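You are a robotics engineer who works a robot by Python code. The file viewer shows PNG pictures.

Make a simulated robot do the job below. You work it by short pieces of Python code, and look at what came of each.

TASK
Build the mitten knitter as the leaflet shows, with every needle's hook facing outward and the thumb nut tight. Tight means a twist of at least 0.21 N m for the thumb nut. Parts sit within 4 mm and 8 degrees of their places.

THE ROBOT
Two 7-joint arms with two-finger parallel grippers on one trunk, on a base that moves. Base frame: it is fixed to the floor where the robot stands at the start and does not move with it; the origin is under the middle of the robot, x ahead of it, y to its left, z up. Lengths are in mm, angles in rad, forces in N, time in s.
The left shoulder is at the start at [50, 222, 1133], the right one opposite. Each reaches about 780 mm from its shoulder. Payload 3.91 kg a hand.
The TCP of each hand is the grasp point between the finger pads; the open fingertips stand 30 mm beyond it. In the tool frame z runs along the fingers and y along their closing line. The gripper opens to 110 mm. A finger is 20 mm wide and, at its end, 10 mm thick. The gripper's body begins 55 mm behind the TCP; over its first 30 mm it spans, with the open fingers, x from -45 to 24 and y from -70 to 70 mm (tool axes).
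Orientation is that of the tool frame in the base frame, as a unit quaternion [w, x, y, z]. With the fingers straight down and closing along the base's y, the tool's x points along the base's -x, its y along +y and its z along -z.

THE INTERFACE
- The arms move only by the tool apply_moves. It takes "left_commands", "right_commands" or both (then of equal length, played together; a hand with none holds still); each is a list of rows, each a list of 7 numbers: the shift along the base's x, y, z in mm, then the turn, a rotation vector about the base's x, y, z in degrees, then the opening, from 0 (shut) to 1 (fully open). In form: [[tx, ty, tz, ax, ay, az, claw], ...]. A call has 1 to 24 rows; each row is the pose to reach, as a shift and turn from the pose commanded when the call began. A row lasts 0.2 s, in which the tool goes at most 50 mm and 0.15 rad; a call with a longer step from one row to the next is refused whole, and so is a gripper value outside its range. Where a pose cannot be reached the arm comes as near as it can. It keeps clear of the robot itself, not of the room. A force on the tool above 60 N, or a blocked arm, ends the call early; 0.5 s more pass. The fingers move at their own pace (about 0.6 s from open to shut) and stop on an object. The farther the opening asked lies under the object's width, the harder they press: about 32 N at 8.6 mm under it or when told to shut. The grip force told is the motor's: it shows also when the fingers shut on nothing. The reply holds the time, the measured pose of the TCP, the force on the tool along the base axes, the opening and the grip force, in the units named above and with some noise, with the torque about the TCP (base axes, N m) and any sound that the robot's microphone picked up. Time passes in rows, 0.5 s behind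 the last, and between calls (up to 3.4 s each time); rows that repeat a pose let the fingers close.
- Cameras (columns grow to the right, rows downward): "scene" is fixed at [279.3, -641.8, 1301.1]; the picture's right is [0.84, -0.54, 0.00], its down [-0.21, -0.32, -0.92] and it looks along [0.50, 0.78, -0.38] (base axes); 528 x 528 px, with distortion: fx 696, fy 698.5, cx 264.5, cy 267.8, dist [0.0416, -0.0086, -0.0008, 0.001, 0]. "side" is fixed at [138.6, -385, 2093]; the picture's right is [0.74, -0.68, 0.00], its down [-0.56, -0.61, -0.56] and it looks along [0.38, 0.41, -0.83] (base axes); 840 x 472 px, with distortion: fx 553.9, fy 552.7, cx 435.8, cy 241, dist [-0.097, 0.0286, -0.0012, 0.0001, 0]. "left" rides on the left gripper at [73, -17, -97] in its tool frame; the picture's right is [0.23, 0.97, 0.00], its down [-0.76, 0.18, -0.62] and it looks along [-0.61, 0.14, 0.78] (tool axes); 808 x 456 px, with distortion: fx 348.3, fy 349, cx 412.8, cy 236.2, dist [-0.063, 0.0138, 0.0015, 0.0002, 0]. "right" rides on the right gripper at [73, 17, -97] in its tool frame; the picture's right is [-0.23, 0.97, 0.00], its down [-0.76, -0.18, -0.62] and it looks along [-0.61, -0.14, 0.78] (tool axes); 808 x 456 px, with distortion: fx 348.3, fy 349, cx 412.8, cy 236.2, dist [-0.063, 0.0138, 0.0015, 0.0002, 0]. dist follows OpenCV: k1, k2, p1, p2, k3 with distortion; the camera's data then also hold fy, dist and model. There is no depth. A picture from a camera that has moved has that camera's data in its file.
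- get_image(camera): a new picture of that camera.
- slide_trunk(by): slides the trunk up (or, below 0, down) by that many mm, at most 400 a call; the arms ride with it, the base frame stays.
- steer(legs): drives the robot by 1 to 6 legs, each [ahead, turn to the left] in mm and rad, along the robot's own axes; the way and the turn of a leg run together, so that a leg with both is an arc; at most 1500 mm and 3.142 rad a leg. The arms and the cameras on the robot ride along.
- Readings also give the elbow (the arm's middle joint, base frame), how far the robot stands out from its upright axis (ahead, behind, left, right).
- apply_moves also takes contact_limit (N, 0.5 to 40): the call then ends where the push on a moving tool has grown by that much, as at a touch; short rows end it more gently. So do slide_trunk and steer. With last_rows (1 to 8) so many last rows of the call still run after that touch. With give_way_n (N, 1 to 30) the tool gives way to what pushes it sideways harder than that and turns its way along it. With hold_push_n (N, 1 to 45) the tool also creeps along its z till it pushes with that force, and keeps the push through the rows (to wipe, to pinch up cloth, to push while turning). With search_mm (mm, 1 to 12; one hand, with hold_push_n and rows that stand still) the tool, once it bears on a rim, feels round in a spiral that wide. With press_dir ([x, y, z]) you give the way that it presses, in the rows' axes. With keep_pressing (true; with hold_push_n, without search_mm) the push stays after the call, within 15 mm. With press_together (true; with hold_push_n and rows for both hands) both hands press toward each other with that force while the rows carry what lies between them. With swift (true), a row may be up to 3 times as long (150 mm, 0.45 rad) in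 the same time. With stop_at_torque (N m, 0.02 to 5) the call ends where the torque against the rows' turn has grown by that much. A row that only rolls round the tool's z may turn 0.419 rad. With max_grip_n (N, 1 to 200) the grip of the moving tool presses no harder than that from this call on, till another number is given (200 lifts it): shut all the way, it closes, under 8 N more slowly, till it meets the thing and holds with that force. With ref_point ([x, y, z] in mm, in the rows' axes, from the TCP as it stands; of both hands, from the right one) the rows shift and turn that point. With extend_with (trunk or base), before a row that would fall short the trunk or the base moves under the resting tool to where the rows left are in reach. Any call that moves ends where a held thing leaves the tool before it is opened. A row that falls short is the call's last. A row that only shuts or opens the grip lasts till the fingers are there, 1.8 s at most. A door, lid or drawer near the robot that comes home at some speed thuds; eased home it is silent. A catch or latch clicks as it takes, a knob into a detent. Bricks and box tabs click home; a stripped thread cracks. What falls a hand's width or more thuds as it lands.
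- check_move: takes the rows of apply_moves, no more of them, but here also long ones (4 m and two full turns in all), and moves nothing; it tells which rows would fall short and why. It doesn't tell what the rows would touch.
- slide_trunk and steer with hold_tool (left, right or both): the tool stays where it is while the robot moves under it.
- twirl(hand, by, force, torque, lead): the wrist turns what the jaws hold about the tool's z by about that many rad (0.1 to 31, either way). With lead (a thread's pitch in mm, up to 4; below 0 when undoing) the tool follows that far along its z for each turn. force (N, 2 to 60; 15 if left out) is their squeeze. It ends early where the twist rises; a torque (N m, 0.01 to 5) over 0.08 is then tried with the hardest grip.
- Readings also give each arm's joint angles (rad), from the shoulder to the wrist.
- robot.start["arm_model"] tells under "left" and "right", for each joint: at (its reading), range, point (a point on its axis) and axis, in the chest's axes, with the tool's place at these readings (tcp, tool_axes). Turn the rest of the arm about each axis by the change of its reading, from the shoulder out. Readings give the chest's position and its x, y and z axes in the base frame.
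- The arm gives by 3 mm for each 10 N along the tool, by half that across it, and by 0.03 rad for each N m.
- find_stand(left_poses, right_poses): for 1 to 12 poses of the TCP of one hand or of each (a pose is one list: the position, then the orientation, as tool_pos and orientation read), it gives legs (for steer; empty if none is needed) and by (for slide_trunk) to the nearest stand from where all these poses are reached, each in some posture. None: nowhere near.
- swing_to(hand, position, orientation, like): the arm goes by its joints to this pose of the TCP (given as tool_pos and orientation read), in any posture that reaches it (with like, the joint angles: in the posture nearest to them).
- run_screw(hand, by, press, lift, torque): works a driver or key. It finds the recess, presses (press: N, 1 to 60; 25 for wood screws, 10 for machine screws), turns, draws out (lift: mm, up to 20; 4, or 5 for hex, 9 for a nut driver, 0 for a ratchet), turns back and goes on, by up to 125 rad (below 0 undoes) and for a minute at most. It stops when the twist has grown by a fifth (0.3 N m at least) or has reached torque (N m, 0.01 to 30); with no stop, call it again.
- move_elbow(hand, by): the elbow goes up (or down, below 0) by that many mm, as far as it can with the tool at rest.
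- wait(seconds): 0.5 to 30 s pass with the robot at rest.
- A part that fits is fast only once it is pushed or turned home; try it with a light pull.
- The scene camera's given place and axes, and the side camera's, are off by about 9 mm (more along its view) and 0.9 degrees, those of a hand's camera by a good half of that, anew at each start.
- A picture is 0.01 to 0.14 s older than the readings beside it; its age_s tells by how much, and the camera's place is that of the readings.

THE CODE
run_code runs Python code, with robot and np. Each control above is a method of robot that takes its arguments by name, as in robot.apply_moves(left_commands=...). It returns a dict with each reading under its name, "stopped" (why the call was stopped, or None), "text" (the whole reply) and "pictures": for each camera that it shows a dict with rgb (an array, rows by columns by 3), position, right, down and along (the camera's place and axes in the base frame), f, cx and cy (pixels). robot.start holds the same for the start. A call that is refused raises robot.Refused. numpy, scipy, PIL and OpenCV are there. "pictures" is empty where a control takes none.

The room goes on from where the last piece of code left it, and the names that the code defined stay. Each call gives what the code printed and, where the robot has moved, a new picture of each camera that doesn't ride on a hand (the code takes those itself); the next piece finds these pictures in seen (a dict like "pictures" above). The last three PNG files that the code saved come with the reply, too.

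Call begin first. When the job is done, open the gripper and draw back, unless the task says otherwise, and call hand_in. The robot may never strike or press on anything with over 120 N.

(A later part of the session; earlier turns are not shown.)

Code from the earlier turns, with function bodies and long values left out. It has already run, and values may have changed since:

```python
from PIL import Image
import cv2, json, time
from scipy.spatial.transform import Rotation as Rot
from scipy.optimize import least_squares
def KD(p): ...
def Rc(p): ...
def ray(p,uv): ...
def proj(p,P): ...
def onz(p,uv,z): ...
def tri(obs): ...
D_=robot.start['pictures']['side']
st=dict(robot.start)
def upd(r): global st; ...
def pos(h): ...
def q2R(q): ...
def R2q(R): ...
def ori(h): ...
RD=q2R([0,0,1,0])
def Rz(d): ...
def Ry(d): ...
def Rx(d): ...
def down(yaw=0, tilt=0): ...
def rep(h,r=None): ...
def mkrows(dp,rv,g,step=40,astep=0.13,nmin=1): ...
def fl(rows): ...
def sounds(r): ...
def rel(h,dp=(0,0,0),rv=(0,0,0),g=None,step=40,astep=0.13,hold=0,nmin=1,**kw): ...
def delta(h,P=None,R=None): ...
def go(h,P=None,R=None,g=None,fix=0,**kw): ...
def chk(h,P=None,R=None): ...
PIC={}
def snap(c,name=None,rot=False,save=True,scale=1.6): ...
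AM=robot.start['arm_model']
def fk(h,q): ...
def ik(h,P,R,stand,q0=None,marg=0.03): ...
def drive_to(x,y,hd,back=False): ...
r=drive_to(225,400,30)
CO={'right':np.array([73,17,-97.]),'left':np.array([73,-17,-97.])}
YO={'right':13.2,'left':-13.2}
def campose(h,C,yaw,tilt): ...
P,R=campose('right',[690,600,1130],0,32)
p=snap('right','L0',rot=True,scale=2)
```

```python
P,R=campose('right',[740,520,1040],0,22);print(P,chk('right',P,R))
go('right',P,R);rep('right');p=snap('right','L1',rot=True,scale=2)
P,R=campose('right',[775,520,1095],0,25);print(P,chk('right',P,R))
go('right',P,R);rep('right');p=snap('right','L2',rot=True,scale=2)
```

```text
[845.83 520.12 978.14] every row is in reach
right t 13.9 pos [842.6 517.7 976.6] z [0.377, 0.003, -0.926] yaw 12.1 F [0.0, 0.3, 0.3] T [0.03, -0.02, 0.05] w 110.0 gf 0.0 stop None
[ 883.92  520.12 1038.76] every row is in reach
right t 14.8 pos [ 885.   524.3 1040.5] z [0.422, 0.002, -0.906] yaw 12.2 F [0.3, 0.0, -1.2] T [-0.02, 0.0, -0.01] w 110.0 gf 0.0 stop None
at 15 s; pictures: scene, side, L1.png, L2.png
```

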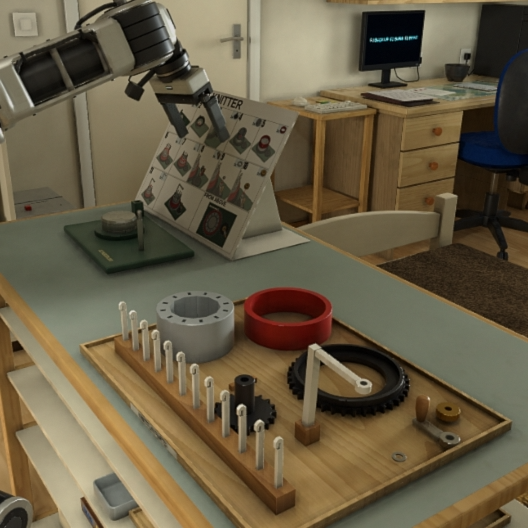

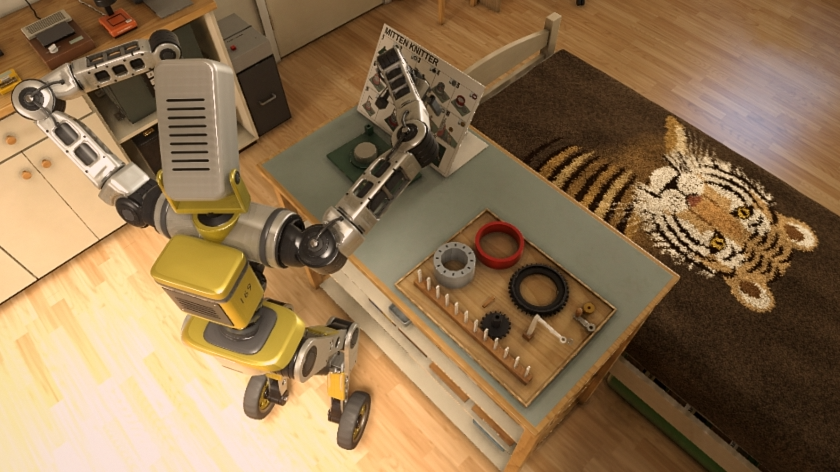

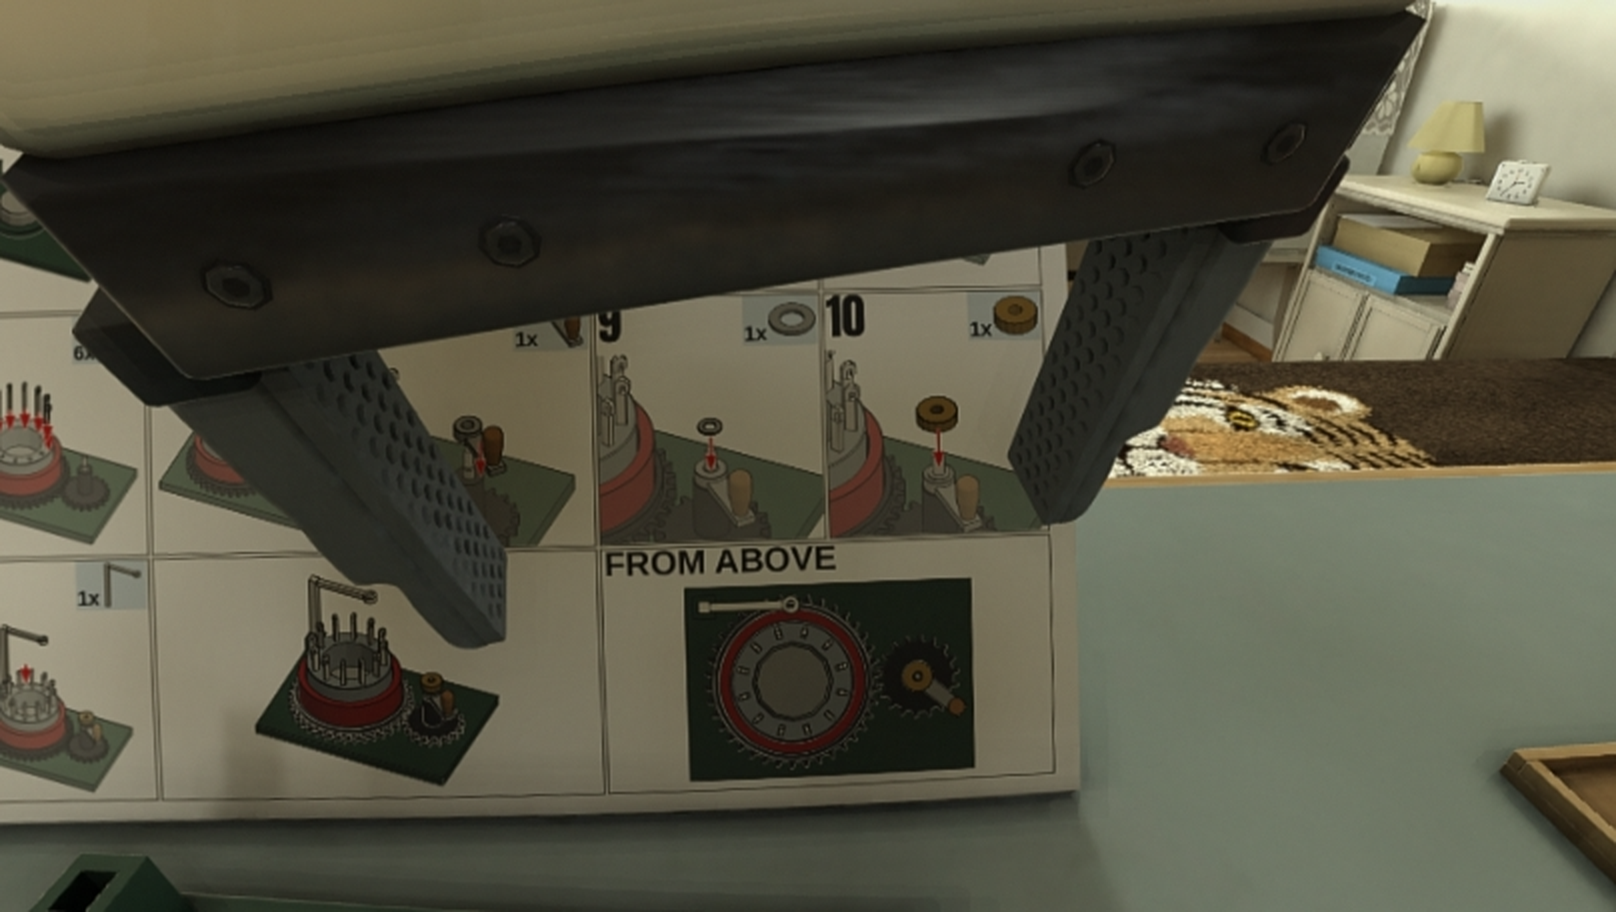

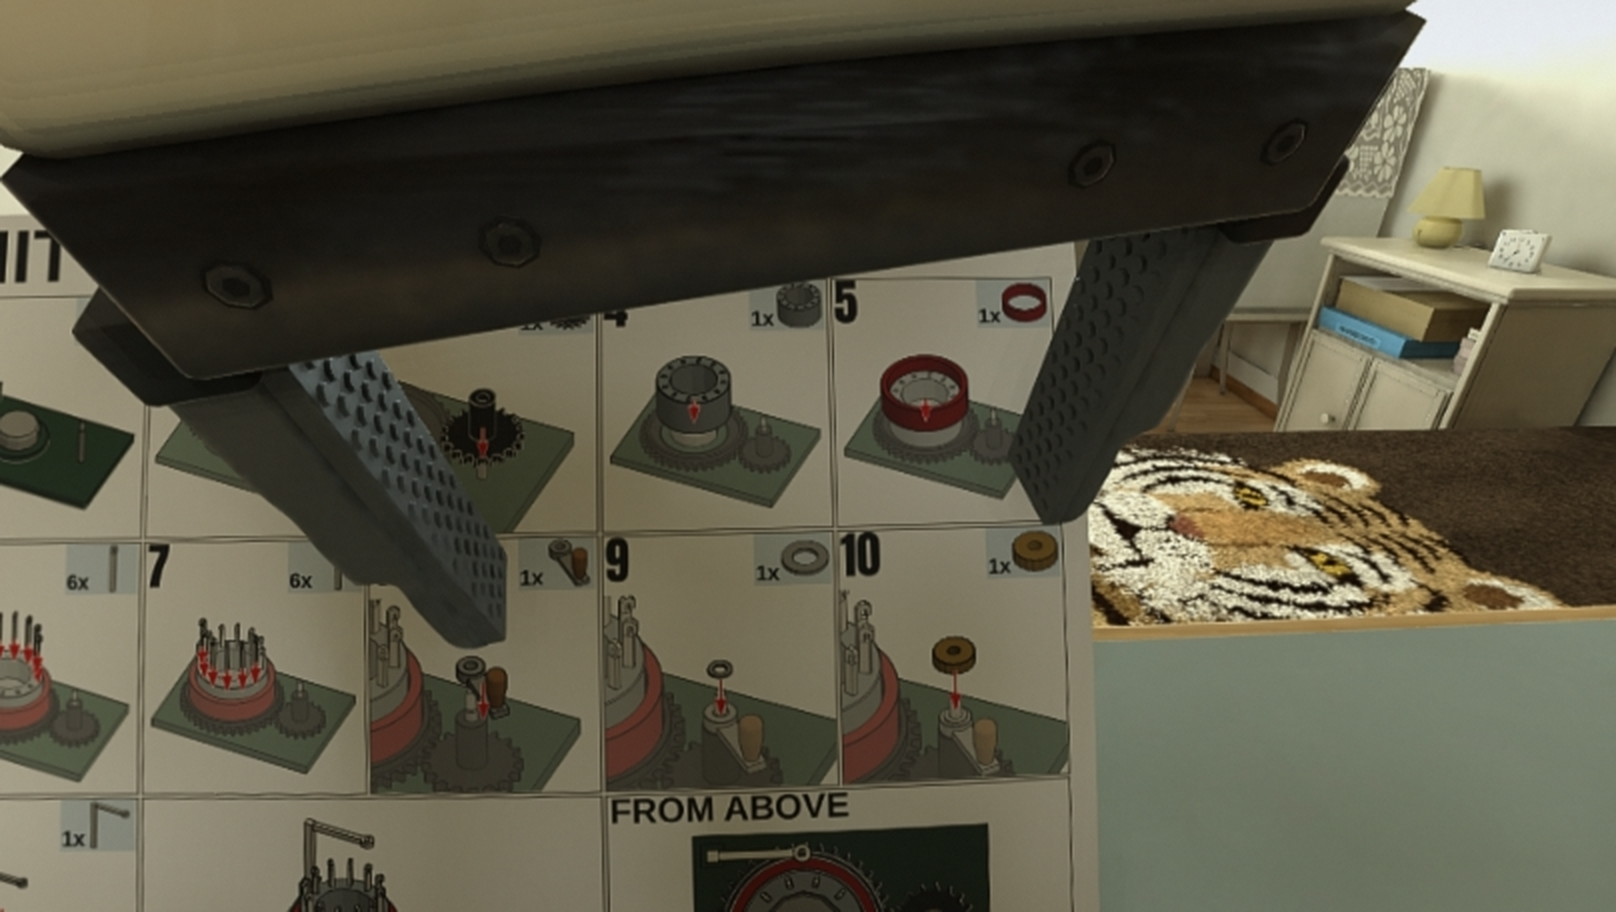

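```python
def crop(p,box,name,s=5,rot=False,gam=1.0,grid=0):
    a=p['rgb'] if isinstance(p,dict) else p
    if gam!=1: a=(255*(a/255.)**gam).astype(np.uint8)
    im=Image.fromarray(a)
    if rot: im=im.rotate(180)
    im=im.crop(box);im=im.resize((int(im.width*s),int(im.height*s)),Image.BICUBIC)
    if grid:
        from PIL import ImageDraw
        d=ImageDraw.Draw(im)
        for u in range((box[0]//grid+1)*grid,box[2],grid):
            x=(u-box[0]+.5)*s;d.line([(x,0),(x,8)],fill='yellow');d.text((x+2,8),str(u),fill='yellow')
        for v in range((box[1]//grid+1)*grid,box[3],grid):
            y=(v-box[1]+.5)*s;d.line([(0,y),(8,y)],fill='yellow');d.text((10,y-4),str(v),fill='yellow')
    if name: im.save(name+'.png')
    return im
crop(PIC['L1'],(320,270,510,400),'z',6,True,0.6)
P,R=campose('right',[775,700,1100],0,28);print(P,chk('right',P,R))
go('right',P,R,hold=2);rep('right');p=snap('right','L3',save=False);crop(p,(200,120,600,456),'z2',3.2,True,0.7)
P,R=campose('right',[740,690,1040],0,24);print(P,chk('right',P,R))
go('right',P,R,hold=2);rep('right');p=snap('right','L4',save=False);crop(p,(200,120,600,456),'z3',3.2,True,0.7)
```

```text
[ 886.72  700.12 1049.54] right hand would fall short: row 1 (row 1: the arm is stretched; short by 54.0 mm and 0.017 rad; no clear posture reaches the last pose from here; it does with the base 100.0 mm ahead and 0.0 to the left; it does with the tool turned by [0.384, -0.279, 0.209] rad about the base axes; with extend_with the robot looks for a place from which the rows are in reach)
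   >> right hand out of reach, approached as far as the arm can: row 4 (row 4: the arm is stretched; short by 18.0 mm and 0.0 rad)
right t 16.1 pos [ 883.9  645.7 1045.1] z [0.454, -0.0, -0.891] yaw 11.8 F [-0.5, 0.8, 0.1] T [0.02, 0.0, -0.02] w 110.0 gf 0.1 stop None
[847.93 690.12 981.87] right hand would fall short: row 1 (row 1: the arm is stretched; short by 53.0 mm and 0.035 rad; no clear posture reaches the last pose from here; it does with the base 100.0 mm ahead and 0.0 to the left; it does with the tool turned by [0.401, -0.279, 0.175] rad about the base axes; with extend_with the robot looks for a place from which the rows are in reach)
   >> right hand out of reach, approached as far as the arm can: row 1 (row 1: the arm is stretched; short by 9.0 mm and 0.0 rad)
right t 16.7 pos [ 875.4  653.4 1031.2] z [0.446, 0.002, -0.895] yaw 11.8 F [0.2, -0.6, 0.3] T [-0.02, 0.01, -0.02] w 110.0 gf 0.1 stop None
at 17 s; pictures: scene, side, z.png, z2.png, z3.png
```

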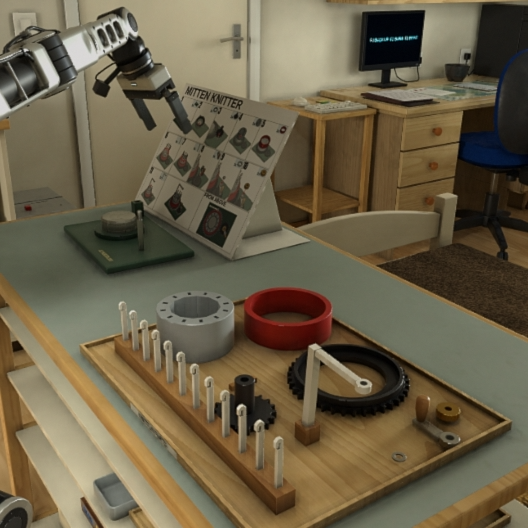

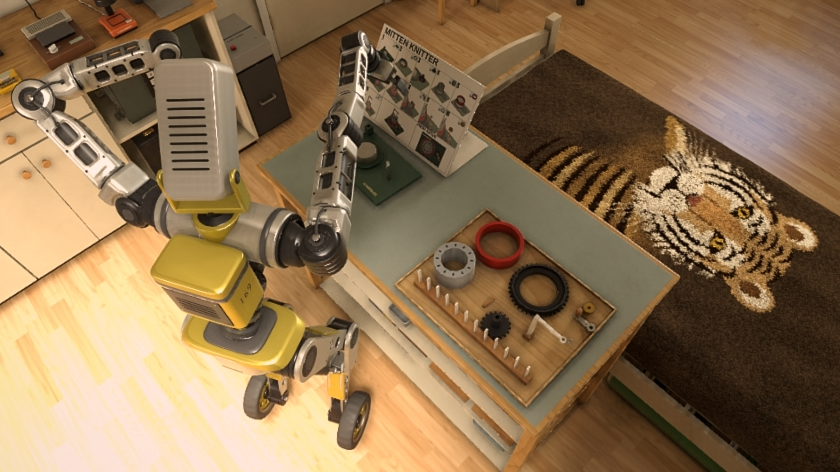

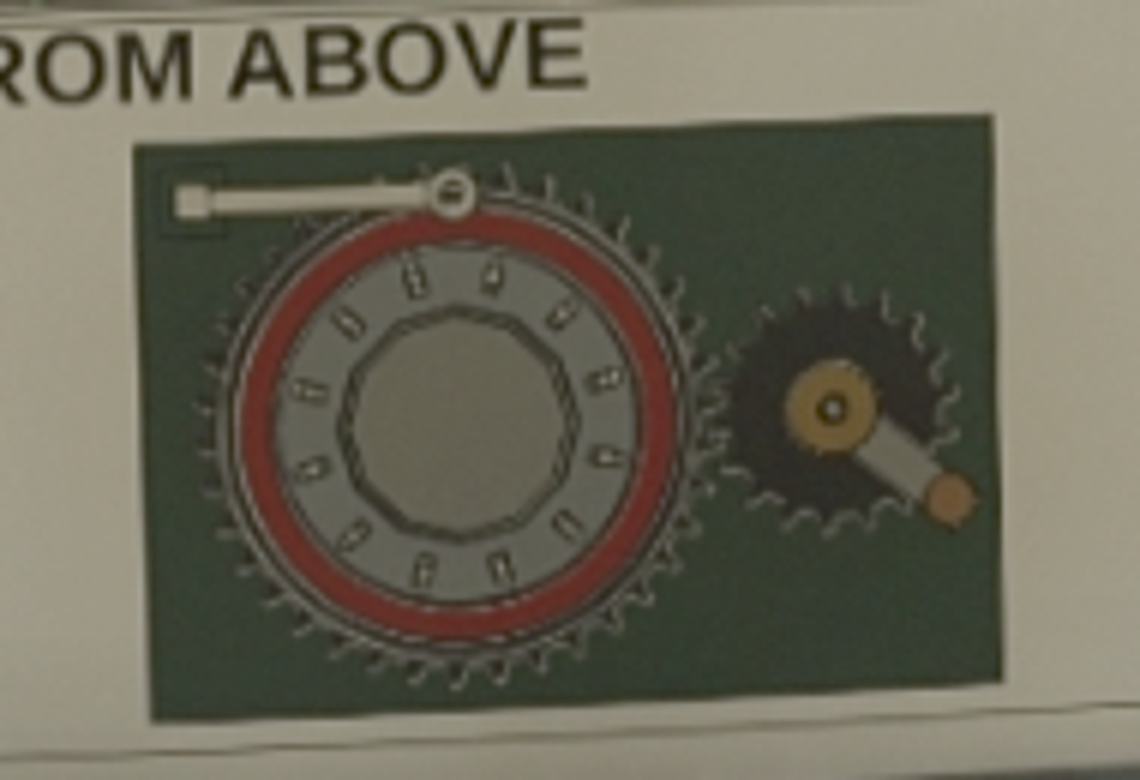

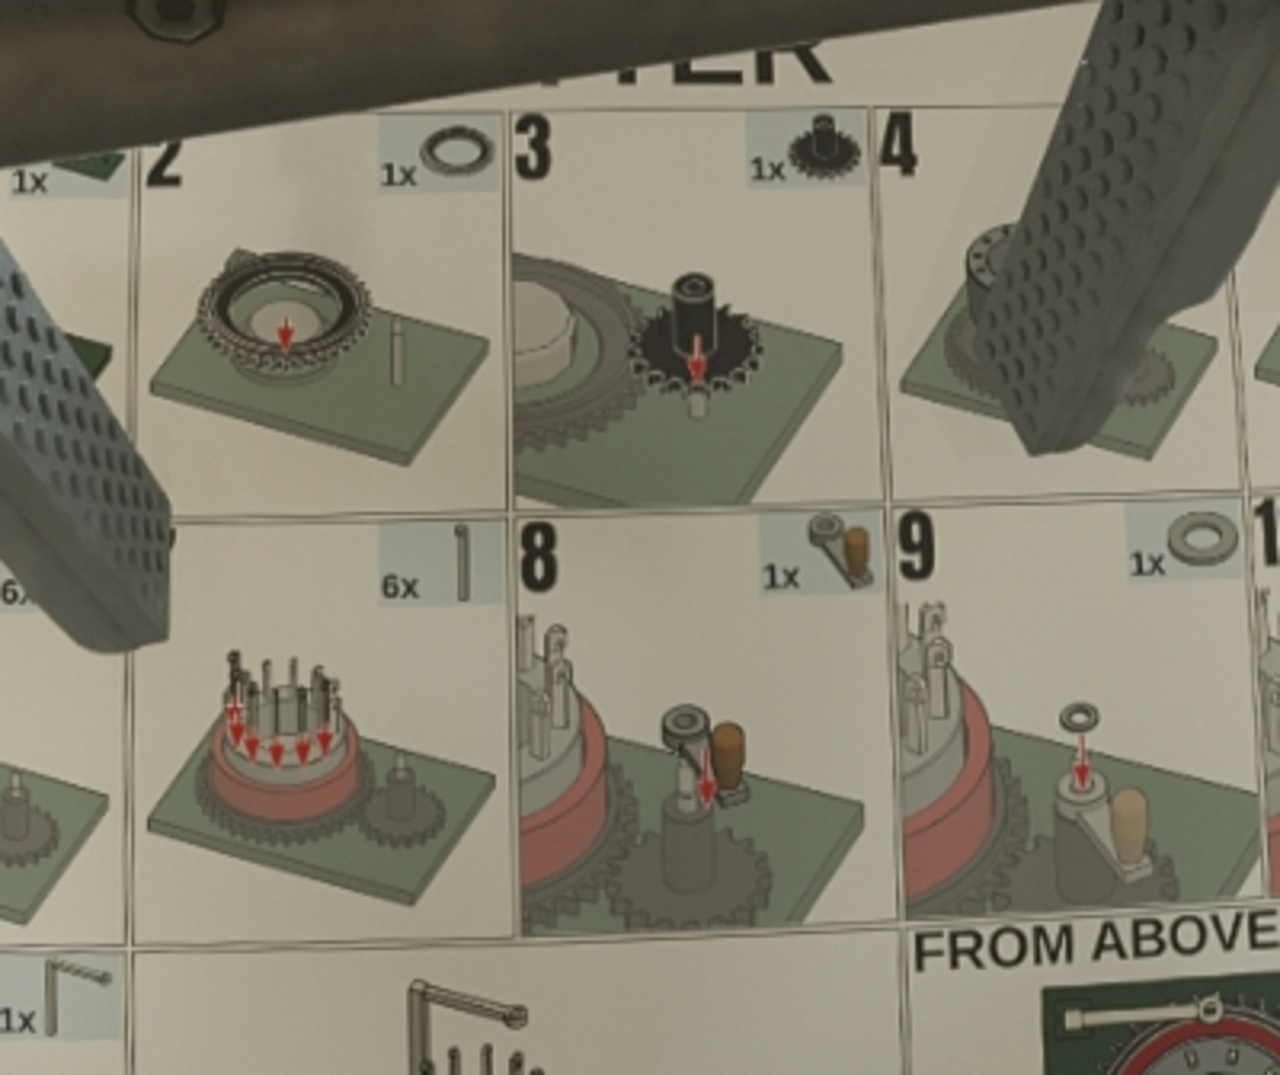

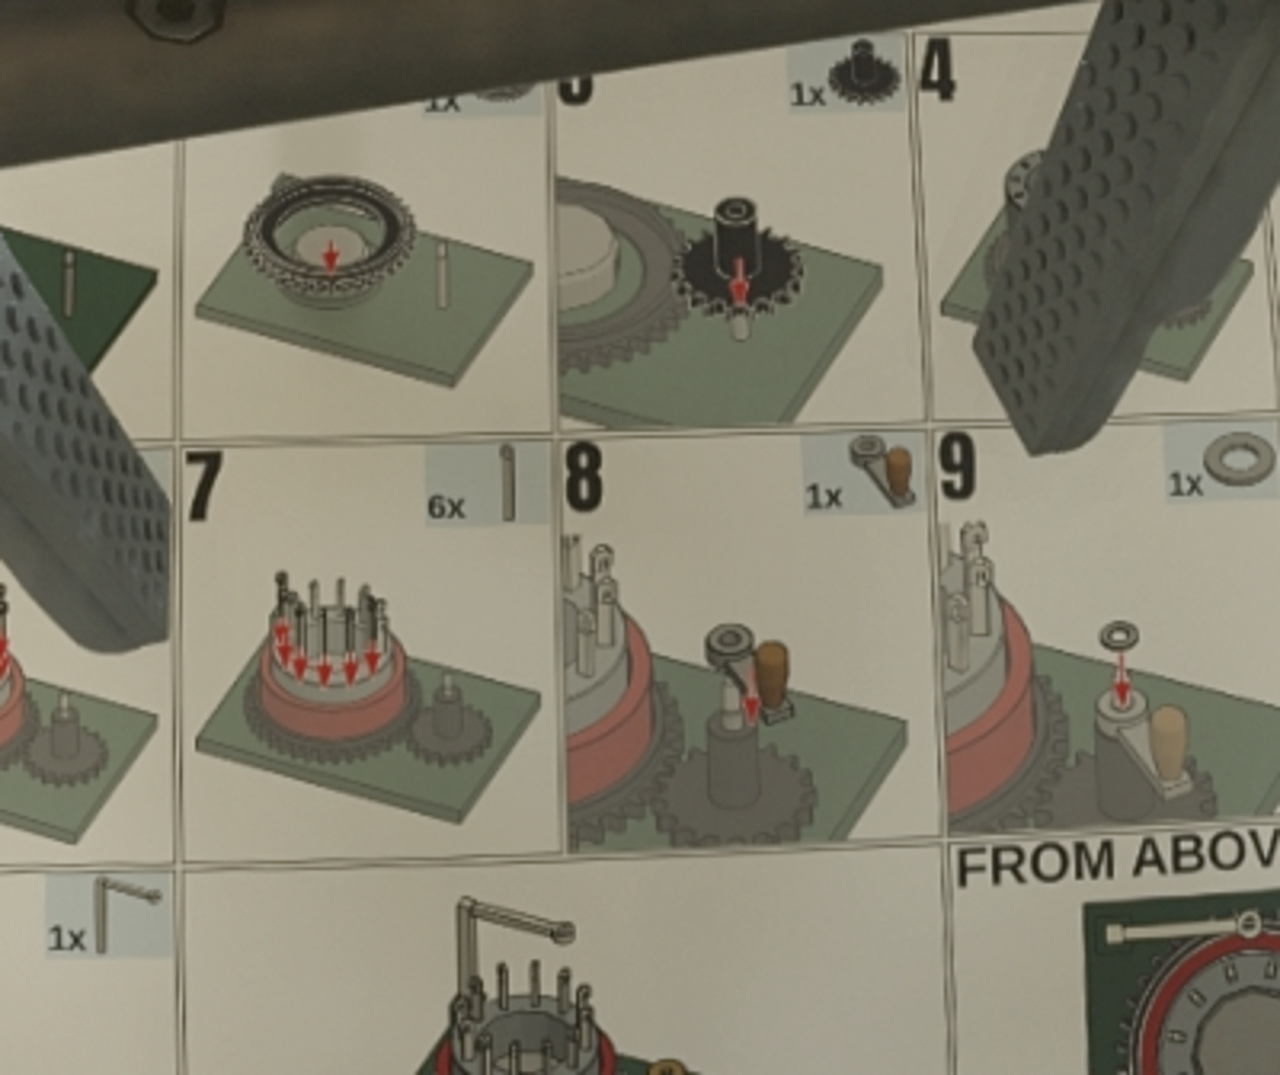

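```python
print(chk('right',[740,560,1020],down(0)))
go('right',[740,560,1020],down(0),hold=2);rep('right')
for i in range(4):
    p=snap('right',save=False);print(st['time_s'],p['position'],p['along'].round(4).tolist(),p['right'].round(4).tolist())
    upd(robot.wait(seconds=0.5));rep('right');print(st['chest position'],st['robot x, y, heading'])
go('right',[740,560,1020],down(0),fix=2);rep('right')
r=robot.get_image(camera='right');print(r['text'],r.keys())
p=snap('right','B0',rot=True,scale=2)
```

```text
every row is in reach
right t 18.7 pos [ 739.   560.2 1020.9] z [0.0, -0.006, -1.0] yaw 0.2 F [0.2, -0.4, -0.5] T [0.0, 0.01, 0.04] w 110.0 gf 0.0 stop None
18.7 [ 666.5  577.2 1118.5] [0.6077, -0.1413, -0.7815] [0.2237, 0.9746, -0.0023]
right t 19.2 pos [ 739.   560.5 1020.6] z [0.0, -0.006, -1.0] yaw 0.2 F [-0.9, 0.3, -1.1] T [0.0, 0.01, -0.01] w 110.0 gf 0.1 stop None
[221.7, 405.8, 1130.3] [219.6, 407.6, 0.543]
19.2 [ 666.6  577.5 1118.3] [0.6075, -0.1415, -0.7817] [0.2231, 0.9748, -0.0031]
right t 19.8 pos [ 739.   560.6 1020.6] z [0.0, -0.006, -1.0] yaw 0.2 F [-0.6, -0.1, 0.2] T [-0.02, -0.01, 0.01] w 110.0 gf 0.1 stop None
[221.7, 405.8, 1130.3] [219.6, 407.6, 0.543]
19.8 [ 666.6  577.6 1118.3] [0.6076, -0.1414, -0.7816] [0.223, 0.9748, -0.003]
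right t 20.3 pos [ 739.   560.6 1020.7] z [0.0, -0.006, -1.0] yaw 0.2 F [0.0, 0.0, -0.6] T [-0.01, -0.02, 0.01] w 110.0 gf 0.1 stop None
[221.7, 405.8, 1130.3] [219.6, 407.6, 0.543]
20.3 [ 666.5  577.6 1118.3] [0.6077, -0.1413, -0.7815] [0.223, 0.9748, -0.0029]
right t 20.8 pos [ 739.1  560.6 1020.7] z [0.0, -0.006, -1.0] yaw 0.2 F [0.1, -0.1, 0.5] T [0.0, 0.01, -0.01] w 110.0 gf 0.1 stop None
[221.7, 405.8, 1130.3] [219.6, 407.6, 0.543]
right t 22.5 pos [ 741.3  559.4 1021.5] z [-0.0, -0.008, -1.0] yaw -0.1 F [0.2, 1.0, 1.0] T [-0.03, -0.03, 0.0] w 110.0 gf 0.0 stop None
taken dict_keys(['stopped', 'text', 'taken', 'pictures'])
at 23 s; pictures: scene, side, B0.png
```

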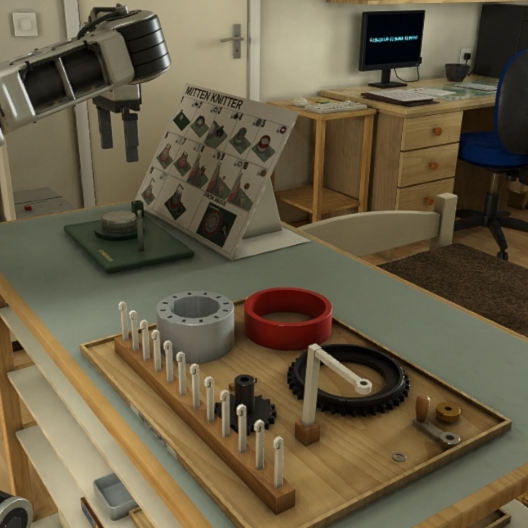

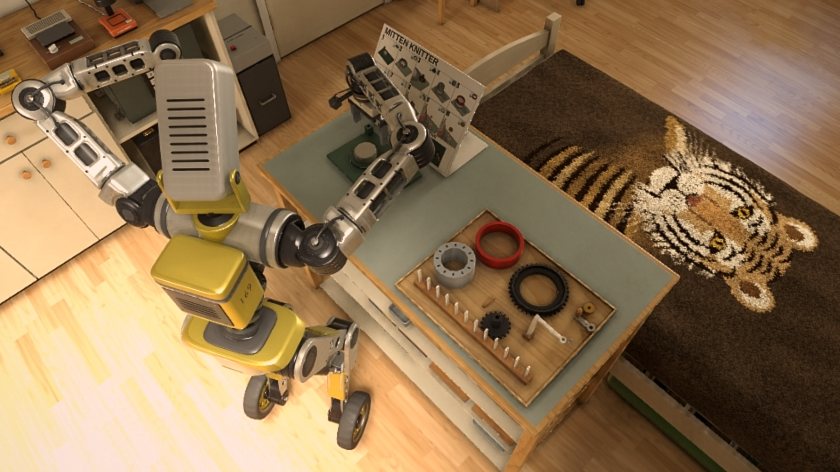

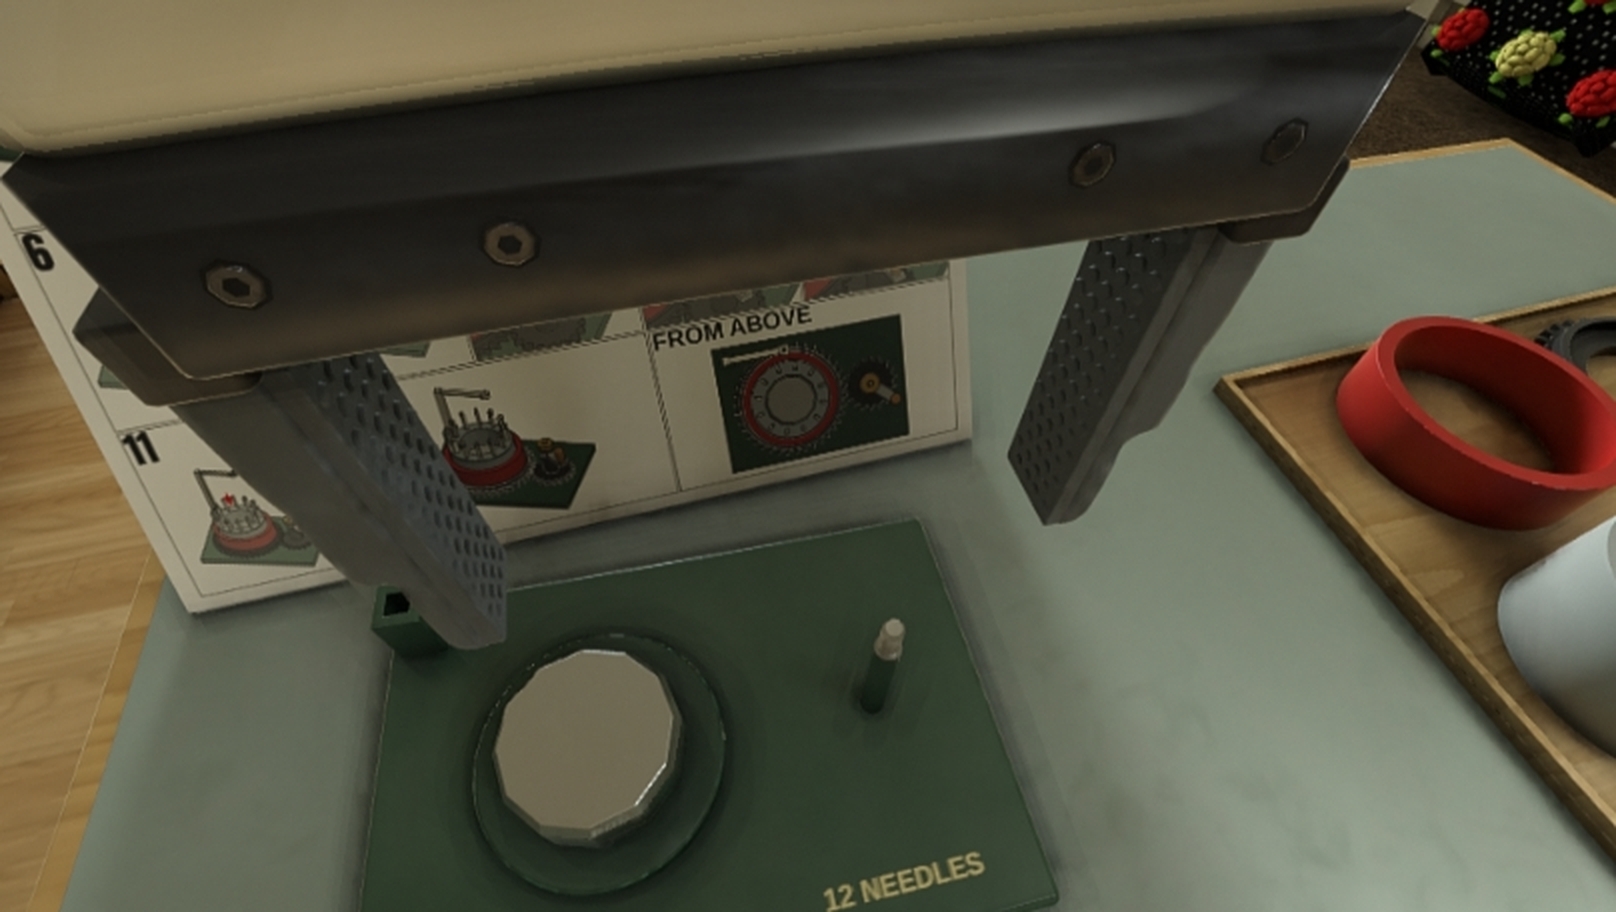

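```python
def un(u,v,s=2): return (807-(u/s-0.25),455-(v/s-0.25))
print(tri([(PIC['L1'],un(1080,792)),(PIC['B0'],un(971,440))]))
def stand():
    c=st['chest position'];a=st['chest axes'][0];return (c[0],c[1],np.degrees(np.arctan2(a[1],a[0])),c[2])
def reach(h,P,R,verbose=True):
    t=chk(h,P,R)
    if not t.startswith('every'):
        if verbose: print('NOT in reach',np.array(P),t[:260])
        return False
    return True
views=[([760,540,990],down(0,10)),([780,480,1000],down(35,15)),([790,420,1000],down(60,10)),([740,600,1010],down(-25,15)),([720,630,1000],down(-50,5)),
([760,560,1060],Rx(20)*down(10,20)),([750,560,1040],Rx(-15)*down(0,25)),([800,540,980],down(10,-12)),([720,540,960],down(15,30)),([800,560,1000],down(10,0))]
CAL=['B0']
for i,(P,R) in enumerate(views):
    if reach('right',P,R):
        go('right',P,R,hold=4);snap('right',f'c{i}',save=False);CAL.append(f'c{i}')
        print(i,pos('right')-P,np.degrees((ori('right')*R.inv()).as_rotvec()))
def sheet(names,out,cols=3,s=0.6,rot=True):
    ims=[Image.fromarray(PIC[n]['rgb']) for n in names];w,h=int(ims[0].width*s),int(ims[0].height*s)
    o=Image.new('RGB',(w*cols,h*((len(ims)+cols-1)//cols)))
    for i,m in enumerate(ims):
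        m=m.resize((w,h),Image.LANCZOS);o.paste(m.rotate(180) if rot else m,(i%cols*w,i//cols*h))
    o.save(out+'.png')
sheet(CAL,'z')
```

```text
(array([924.42, 388.87, 750.52]), [0.27, 0.27])
0 [-1.4  1.1 -1.8] [ 0.1  -0.21  0.12]
1 [ 0.2 -0.9  0.2] [ 0.21 -0.    0.03]
2 [0.  1.1 0. ] [-0.25  0.05  0.07]
3 [ 1.3 -0.2  1.3] [-0.02 -0.18  0.08]
4 [-0.7 -0.2 -0.6] [0.   0.45 0.14]
5 [-0.5  0.9 -0.6] [ 0.25 -0.27 -0.18]
6 [ 1.9 -0.9  0.9] [ 0.09  0.3  -0.17]
7 [-0.7 -0.6  0. ] [-0.05 -0.25  0.27]
8 [-1.  -0.5  0.5] [ 0.29  0.12 -0.17]
9 [ 1.7 -0.8 -1.2] [-0.12  0.1  -0.13]
at 43 s; pictures: scene, side, z.png
```

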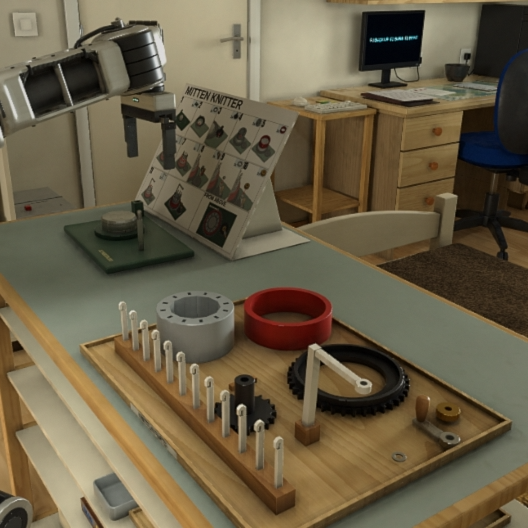

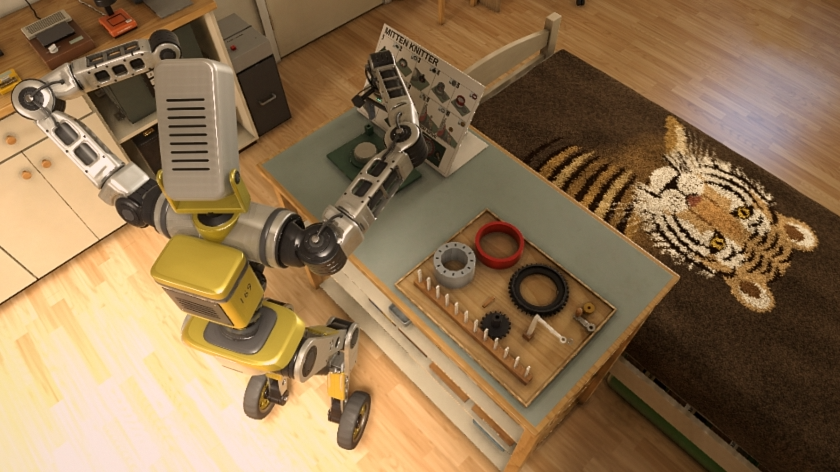

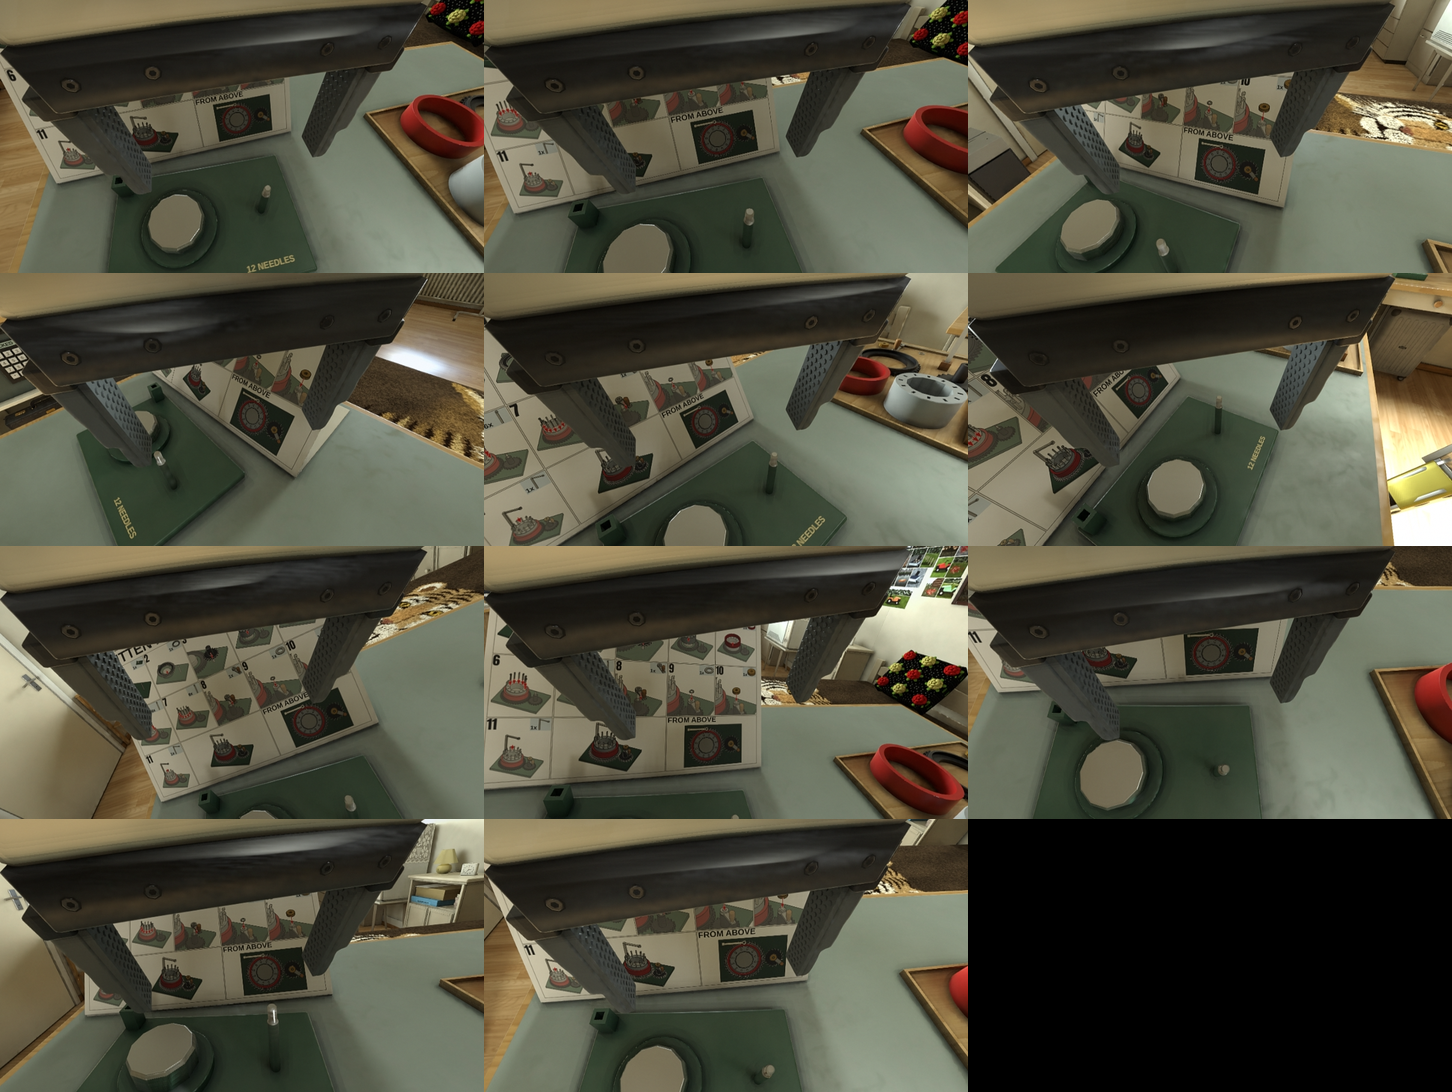

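```python
import itertools
from scipy.sparse import lil_matrix
def handmask(h):
    m=np.full((456,808),255,np.uint8)
    if h=='right':
        cv2.fillPoly(m,[np.array([(90,456),(120,360),(165,335),(205,280),(225,240),(270,188),(295,188),(310,228),(283,320),(610,272),(548,185),(550,125),(600,128),(720,245),(780,280),(808,350),(808,456)])],0)
    else:
        cv2.fillPoly(m,[np.array([(25,456),(15,385),(60,320),(95,280),(125,275),(205,180),(260,142),(295,146),(295,195),(228,318),(595,368),(540,245),(565,203),(595,210),(725,375),(808,440),(808,456)])],0)
    return m
sift=cv2.SIFT_create(nfeatures=3000,contrastThreshold=0.015,enable_precise_upscale=True)
def feats(p,h):
    g=cv2.cvtColor(p['rgb'],cv2.COLOR_RGB2GRAY);g=cv2.resize(g,None,fx=2,fy=2,interpolation=cv2.INTER_CUBIC)
    k,d=sift.detectAndCompute(g,cv2.resize(handmask(h),None,fx=2,fy=2,interpolation=cv2.INTER_NEAREST))
    uv=(np.array([x.pt for x in k])+0.5)/2-0.5
    K,D=KD(p);n=cv2.undistortPointsIter(uv.reshape(-1,1,2),K,D,None,None,(3,50,1e-9)).reshape(-1,2)
    return uv,n,d
def tracks(names,hs,tol=8):
    F=[feats(PIC[n],h) for n,h in zip(names,hs)];par={}
    def fd(a):
        while par.setdefault(a,a)!=a:a=par[a]
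        return a
    bf=cv2.BFMatcher()
    for i,j in itertools.combinations(range(len(names)),2):
        ms=[a for a,b in bf.knnMatch(F[i][2],F[j][2],k=2) if a.distance<0.7*b.distance]
        pi,pj=PIC[names[i]],PIC[names[j]];b=pj['position']-pi['position']
        for m in ms:
            di=Rc(pi).T@np.r_[F[i][1][m.queryIdx],1];dj=Rc(pj).T@np.r_[F[j][1][m.trainIdx],1]
            nn=np.cross(b,di);nn/=np.linalg.norm(nn)
            if abs(nn@dj)/np.linalg.norm(dj)*348<tol: par[fd((i,m.queryIdx))]=fd((j,m.trainIdx))
    T={}
    for a in list(par):T.setdefault(fd(a),[]).append(a)
    out=[]
    for t in T.values():
        if len(t)>=3 and len({a[0] for a in t})==len(t):
            X,res=tri([(PIC[names[i]],F[i][0][k]) for i,k in t])
            if max(res)<12 and 500<X[0]<1200 and 650<X[2]<1200: out.append((X,[(i,F[i][1][k]) for i,k in t]))
    return out
def BA(names,hs,TR,sig=None,fixed={}):
    vi=np.array([o[0] for X,t in TR for o in t]);nn=np.array([o[1] for X,t in TR for o in t]);pi=np.array([k for k,(X,t) in enumerate(TR) for o in t])
    C=np.array([PIC[n]['position'] for n in names]);RR=np.array([Rot.from_matrix(Rc(PIC[n])).as_matrix() for n in names]);hi=np.array([h=='left' for h in hs])*1
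    X=np.array([x for x,t in TR]);nv=len(names)
    def cams(e):
        E=e[:12].reshape(2,6).copy()
        for h,v in fixed.items():E[int(h=='left')]=v
        E=E[hi]+(e[12:].reshape(nv,6) if sig else 0)
        return C+np.einsum('vji,vj->vi',RR,E[:,:3]),Rot.from_rotvec(E[:,3:]/1000).as_matrix()@RR
    def res(e,X):
        c,r=cams(e);Q=np.einsum('oij,oj->oi',r[vi],X[pi]-c[vi]);return (Q[:,:2]/Q[:,2:]-nn)*348
    e=np.zeros(12+(6*nv if sig else 0));pr=np.r_[[1/10]*3,[1/20]*3,[1/10]*3,[1/20]*3,np.tile(np.r_[[1/sig[0]]*3,[1/sig[1]]*3],nv) if sig else []]*0.3
    for it in range(25):
        r=res(e,X);w=1/np.sqrt(1+(r**2).sum(1)/(max(0.5,4*0.7**it))**2)
        Je=np.stack([(res(e+1e-3*np.eye(len(e))[k],X)-r)/1e-3 for k in range(len(e))],2)*w[:,None,None]
        Jx=np.stack([(res(e,X+1e-3*np.eye(3)[k])-r)/1e-3 for k in range(3)],2)*w[:,None,None];rw=r*w[:,None]
        V=np.zeros((len(X),3,3))+1e-6*np.eye(3);np.add.at(V,pi,np.einsum('oki,okj->oij',Jx,Jx))
        W=np.zeros((len(X),len(e),3));np.add.at(W,pi,np.einsum('oki,okj->oij',Je,Jx))
        gx=np.zeros((len(X),3));np.add.at(gx,pi,np.einsum('oki,ok->oi',Jx,rw))
        U=np.einsum('oki,okj->ij',Je,Je)+np.diag(pr**2);ge=np.einsum('oki,ok->i',Je,rw)+pr**2*e
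        Vi=np.linalg.inv(V);WV=W@Vi;Sx=U-np.einsum('pij,pkj->ik',WV,W)
        de=-np.linalg.solve(Sx,ge-np.einsum('pij,pj->i',WV,gx));e=e+de
        X=X-np.einsum('pij,pj->pi',Vi,gx+np.einsum('pij,i->pj',W,de))
    r=np.linalg.norm(res(e,X),axis=1)
    print('median px',np.median(r).round(3),'per view',[(int((vi==v).sum()),round(float(np.median(r[vi==v])),2)) for v in range(nv) if (vi==v).any()])
    print('ext',e[:12].reshape(2,6),'sd',np.sqrt(np.diag(np.linalg.inv(Sx)))[:12]*0.3)
    return e,X
names=CAL+['L3','L4'];hs=['right']*len(names)
TR=tracks(names,hs);print(len(TR))
e,X=BA(names,hs,TR)
e2,X2=BA(names,hs,TR,sig=(0.7,3));print(e2[12:].reshape(-1,6))
```

```text
709
median px 0.639 per view [(274, 0.69), (271, 0.81), (222, 1.85), (192, 0.36), (319, 0.46), (174, 2.9), (303, 1.43), (282, 0.27), (74, 1.42), (230, 0.97), (261, 0.24), (313, 0.28), (315, 0.51)]
ext [[-0.95  0.54  0.75  0.72  2.58 -7.88]
 [ 0.    0.    0.    0.    0.    0.  ]] sd [ 0.07  0.07  0.04  0.21  0.18  0.14 10.   10.   10.   20.   20.   20.  ]
median px 0.148 per view [(274, 0.14), (271, 0.15), (222, 0.16), (192, 0.15), (319, 0.13), (174, 0.15), (303, 0.15), (282, 0.17), (74, 0.16), (230, 0.16), (261, 0.17), (313, 0.12), (315, 0.13)]
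ext [[-3.17  1.51  0.16  3.   -1.74 -5.89]
 [ 0.    0.    0.    0.    0.    0.  ]] sd [ 0.61  0.79  0.81  1.84  2.12  1.95 10.   10.   10.   20.   20.   20.  ]
[[-0.91  0.41 -0.37  0.14  0.09  0.73]
 [ 0.31 -0.24 -0.72  1.41 -1.01  0.03]
 [-0.93 -0.72  0.15 -1.36  0.31 -0.66]
 [-0.06  0.23  0.36 -1.54 -3.06 -1.16]
 [-0.1   0.95  0.27  1.41 -1.    0.3 ]
 [ 0.18 -1.02  0.97 -1.22 -0.    0.3 ]
 [-0.39 -0.51 -0.49 -0.79  0.1   1.01]
 [-0.05  0.57  0.49 -0.34  1.49 -0.6 ]
 [ 0.44  0.41 -0.14  0.9  -0.19 -0.36]
 [ 0.93  0.19  0.14  1.49 -0.5   1.87]
 [-0.27 -0.27 -0.27  0.28 -0.24 -0.75]
 [ 0.97  0.18 -0.86  0.18  1.29 -0.24]
 [-0.13 -0.15  0.48 -0.5   2.7  -0.61]]
at 43 s; pictures: none, as the robot has not moved
```

```python
EXT={'right':e2[:6].copy(),'left':np.zeros(6)}
def applyE(p,E):
    if 'nom' not in p: p['nom']=(np.array(p['position'],float),Rot.from_matrix(Rc(p)).as_matrix())
    c,r=p['nom'];p['position']=c+r.T@E[:3];r=Rot.from_rotvec(E[3:]/1000).as_matrix()@r
    p['right'],p['down'],p['along']=r;return p
for i,n in enumerate(names): applyE(PIC[n],e2[:6]+e2[12:].reshape(-1,6)[i])
def snap(c,name=None,rot=True,save=False,scale=1.6):
    r=robot.get_image(camera=c); p=r['pictures'][c]
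    name=name or c
    if c in('left','right'):
        p['tp']=pos(c).copy();p['tR']=ori(c);p['q']=list(st[c+'_joint angles']);p['stand']=stand();p['h']=c;p['w']=st[c+'_gripper_width'];applyE(p,EXT[c])
    PIC[name]=p
    if save:
        im=Image.fromarray(p['rgb'])
        if scale!=1: im=im.resize((int(im.width*scale),int(im.height*scale)),Image.LANCZOS)
        if rot: im=im.rotate(180)
        im.save(name+'.png')
    return p
def multi(items,out,s=4,gam=0.7,grid=20,cols=None):
    ims=[crop(PIC[n],b,None,s,False,gam,grid) for n,b in items];cols=cols or len(ims)
    w=max(m.width for m in ims);h=max(m.height for m in ims)
    o=Image.new('RGB',(w*cols,h*((len(ims)+cols-1)//cols)))
    for i,m in enumerate(ims):o.paste(m,(i%cols*w,i//cols*h))
    o.save(out+'.png')
crop(PIC['c4'],(300,0,700,290),'z',3.5,False,0.7,20);crop(PIC['c8'],(320,0,680,180),'z2',4,False,0.7,20);crop(PIC['c2'],(440,0,700,270),'z3',4,False,0.7,20)
```

```text
at 43 s; pictures: z.png, z2.png, z3.png
```

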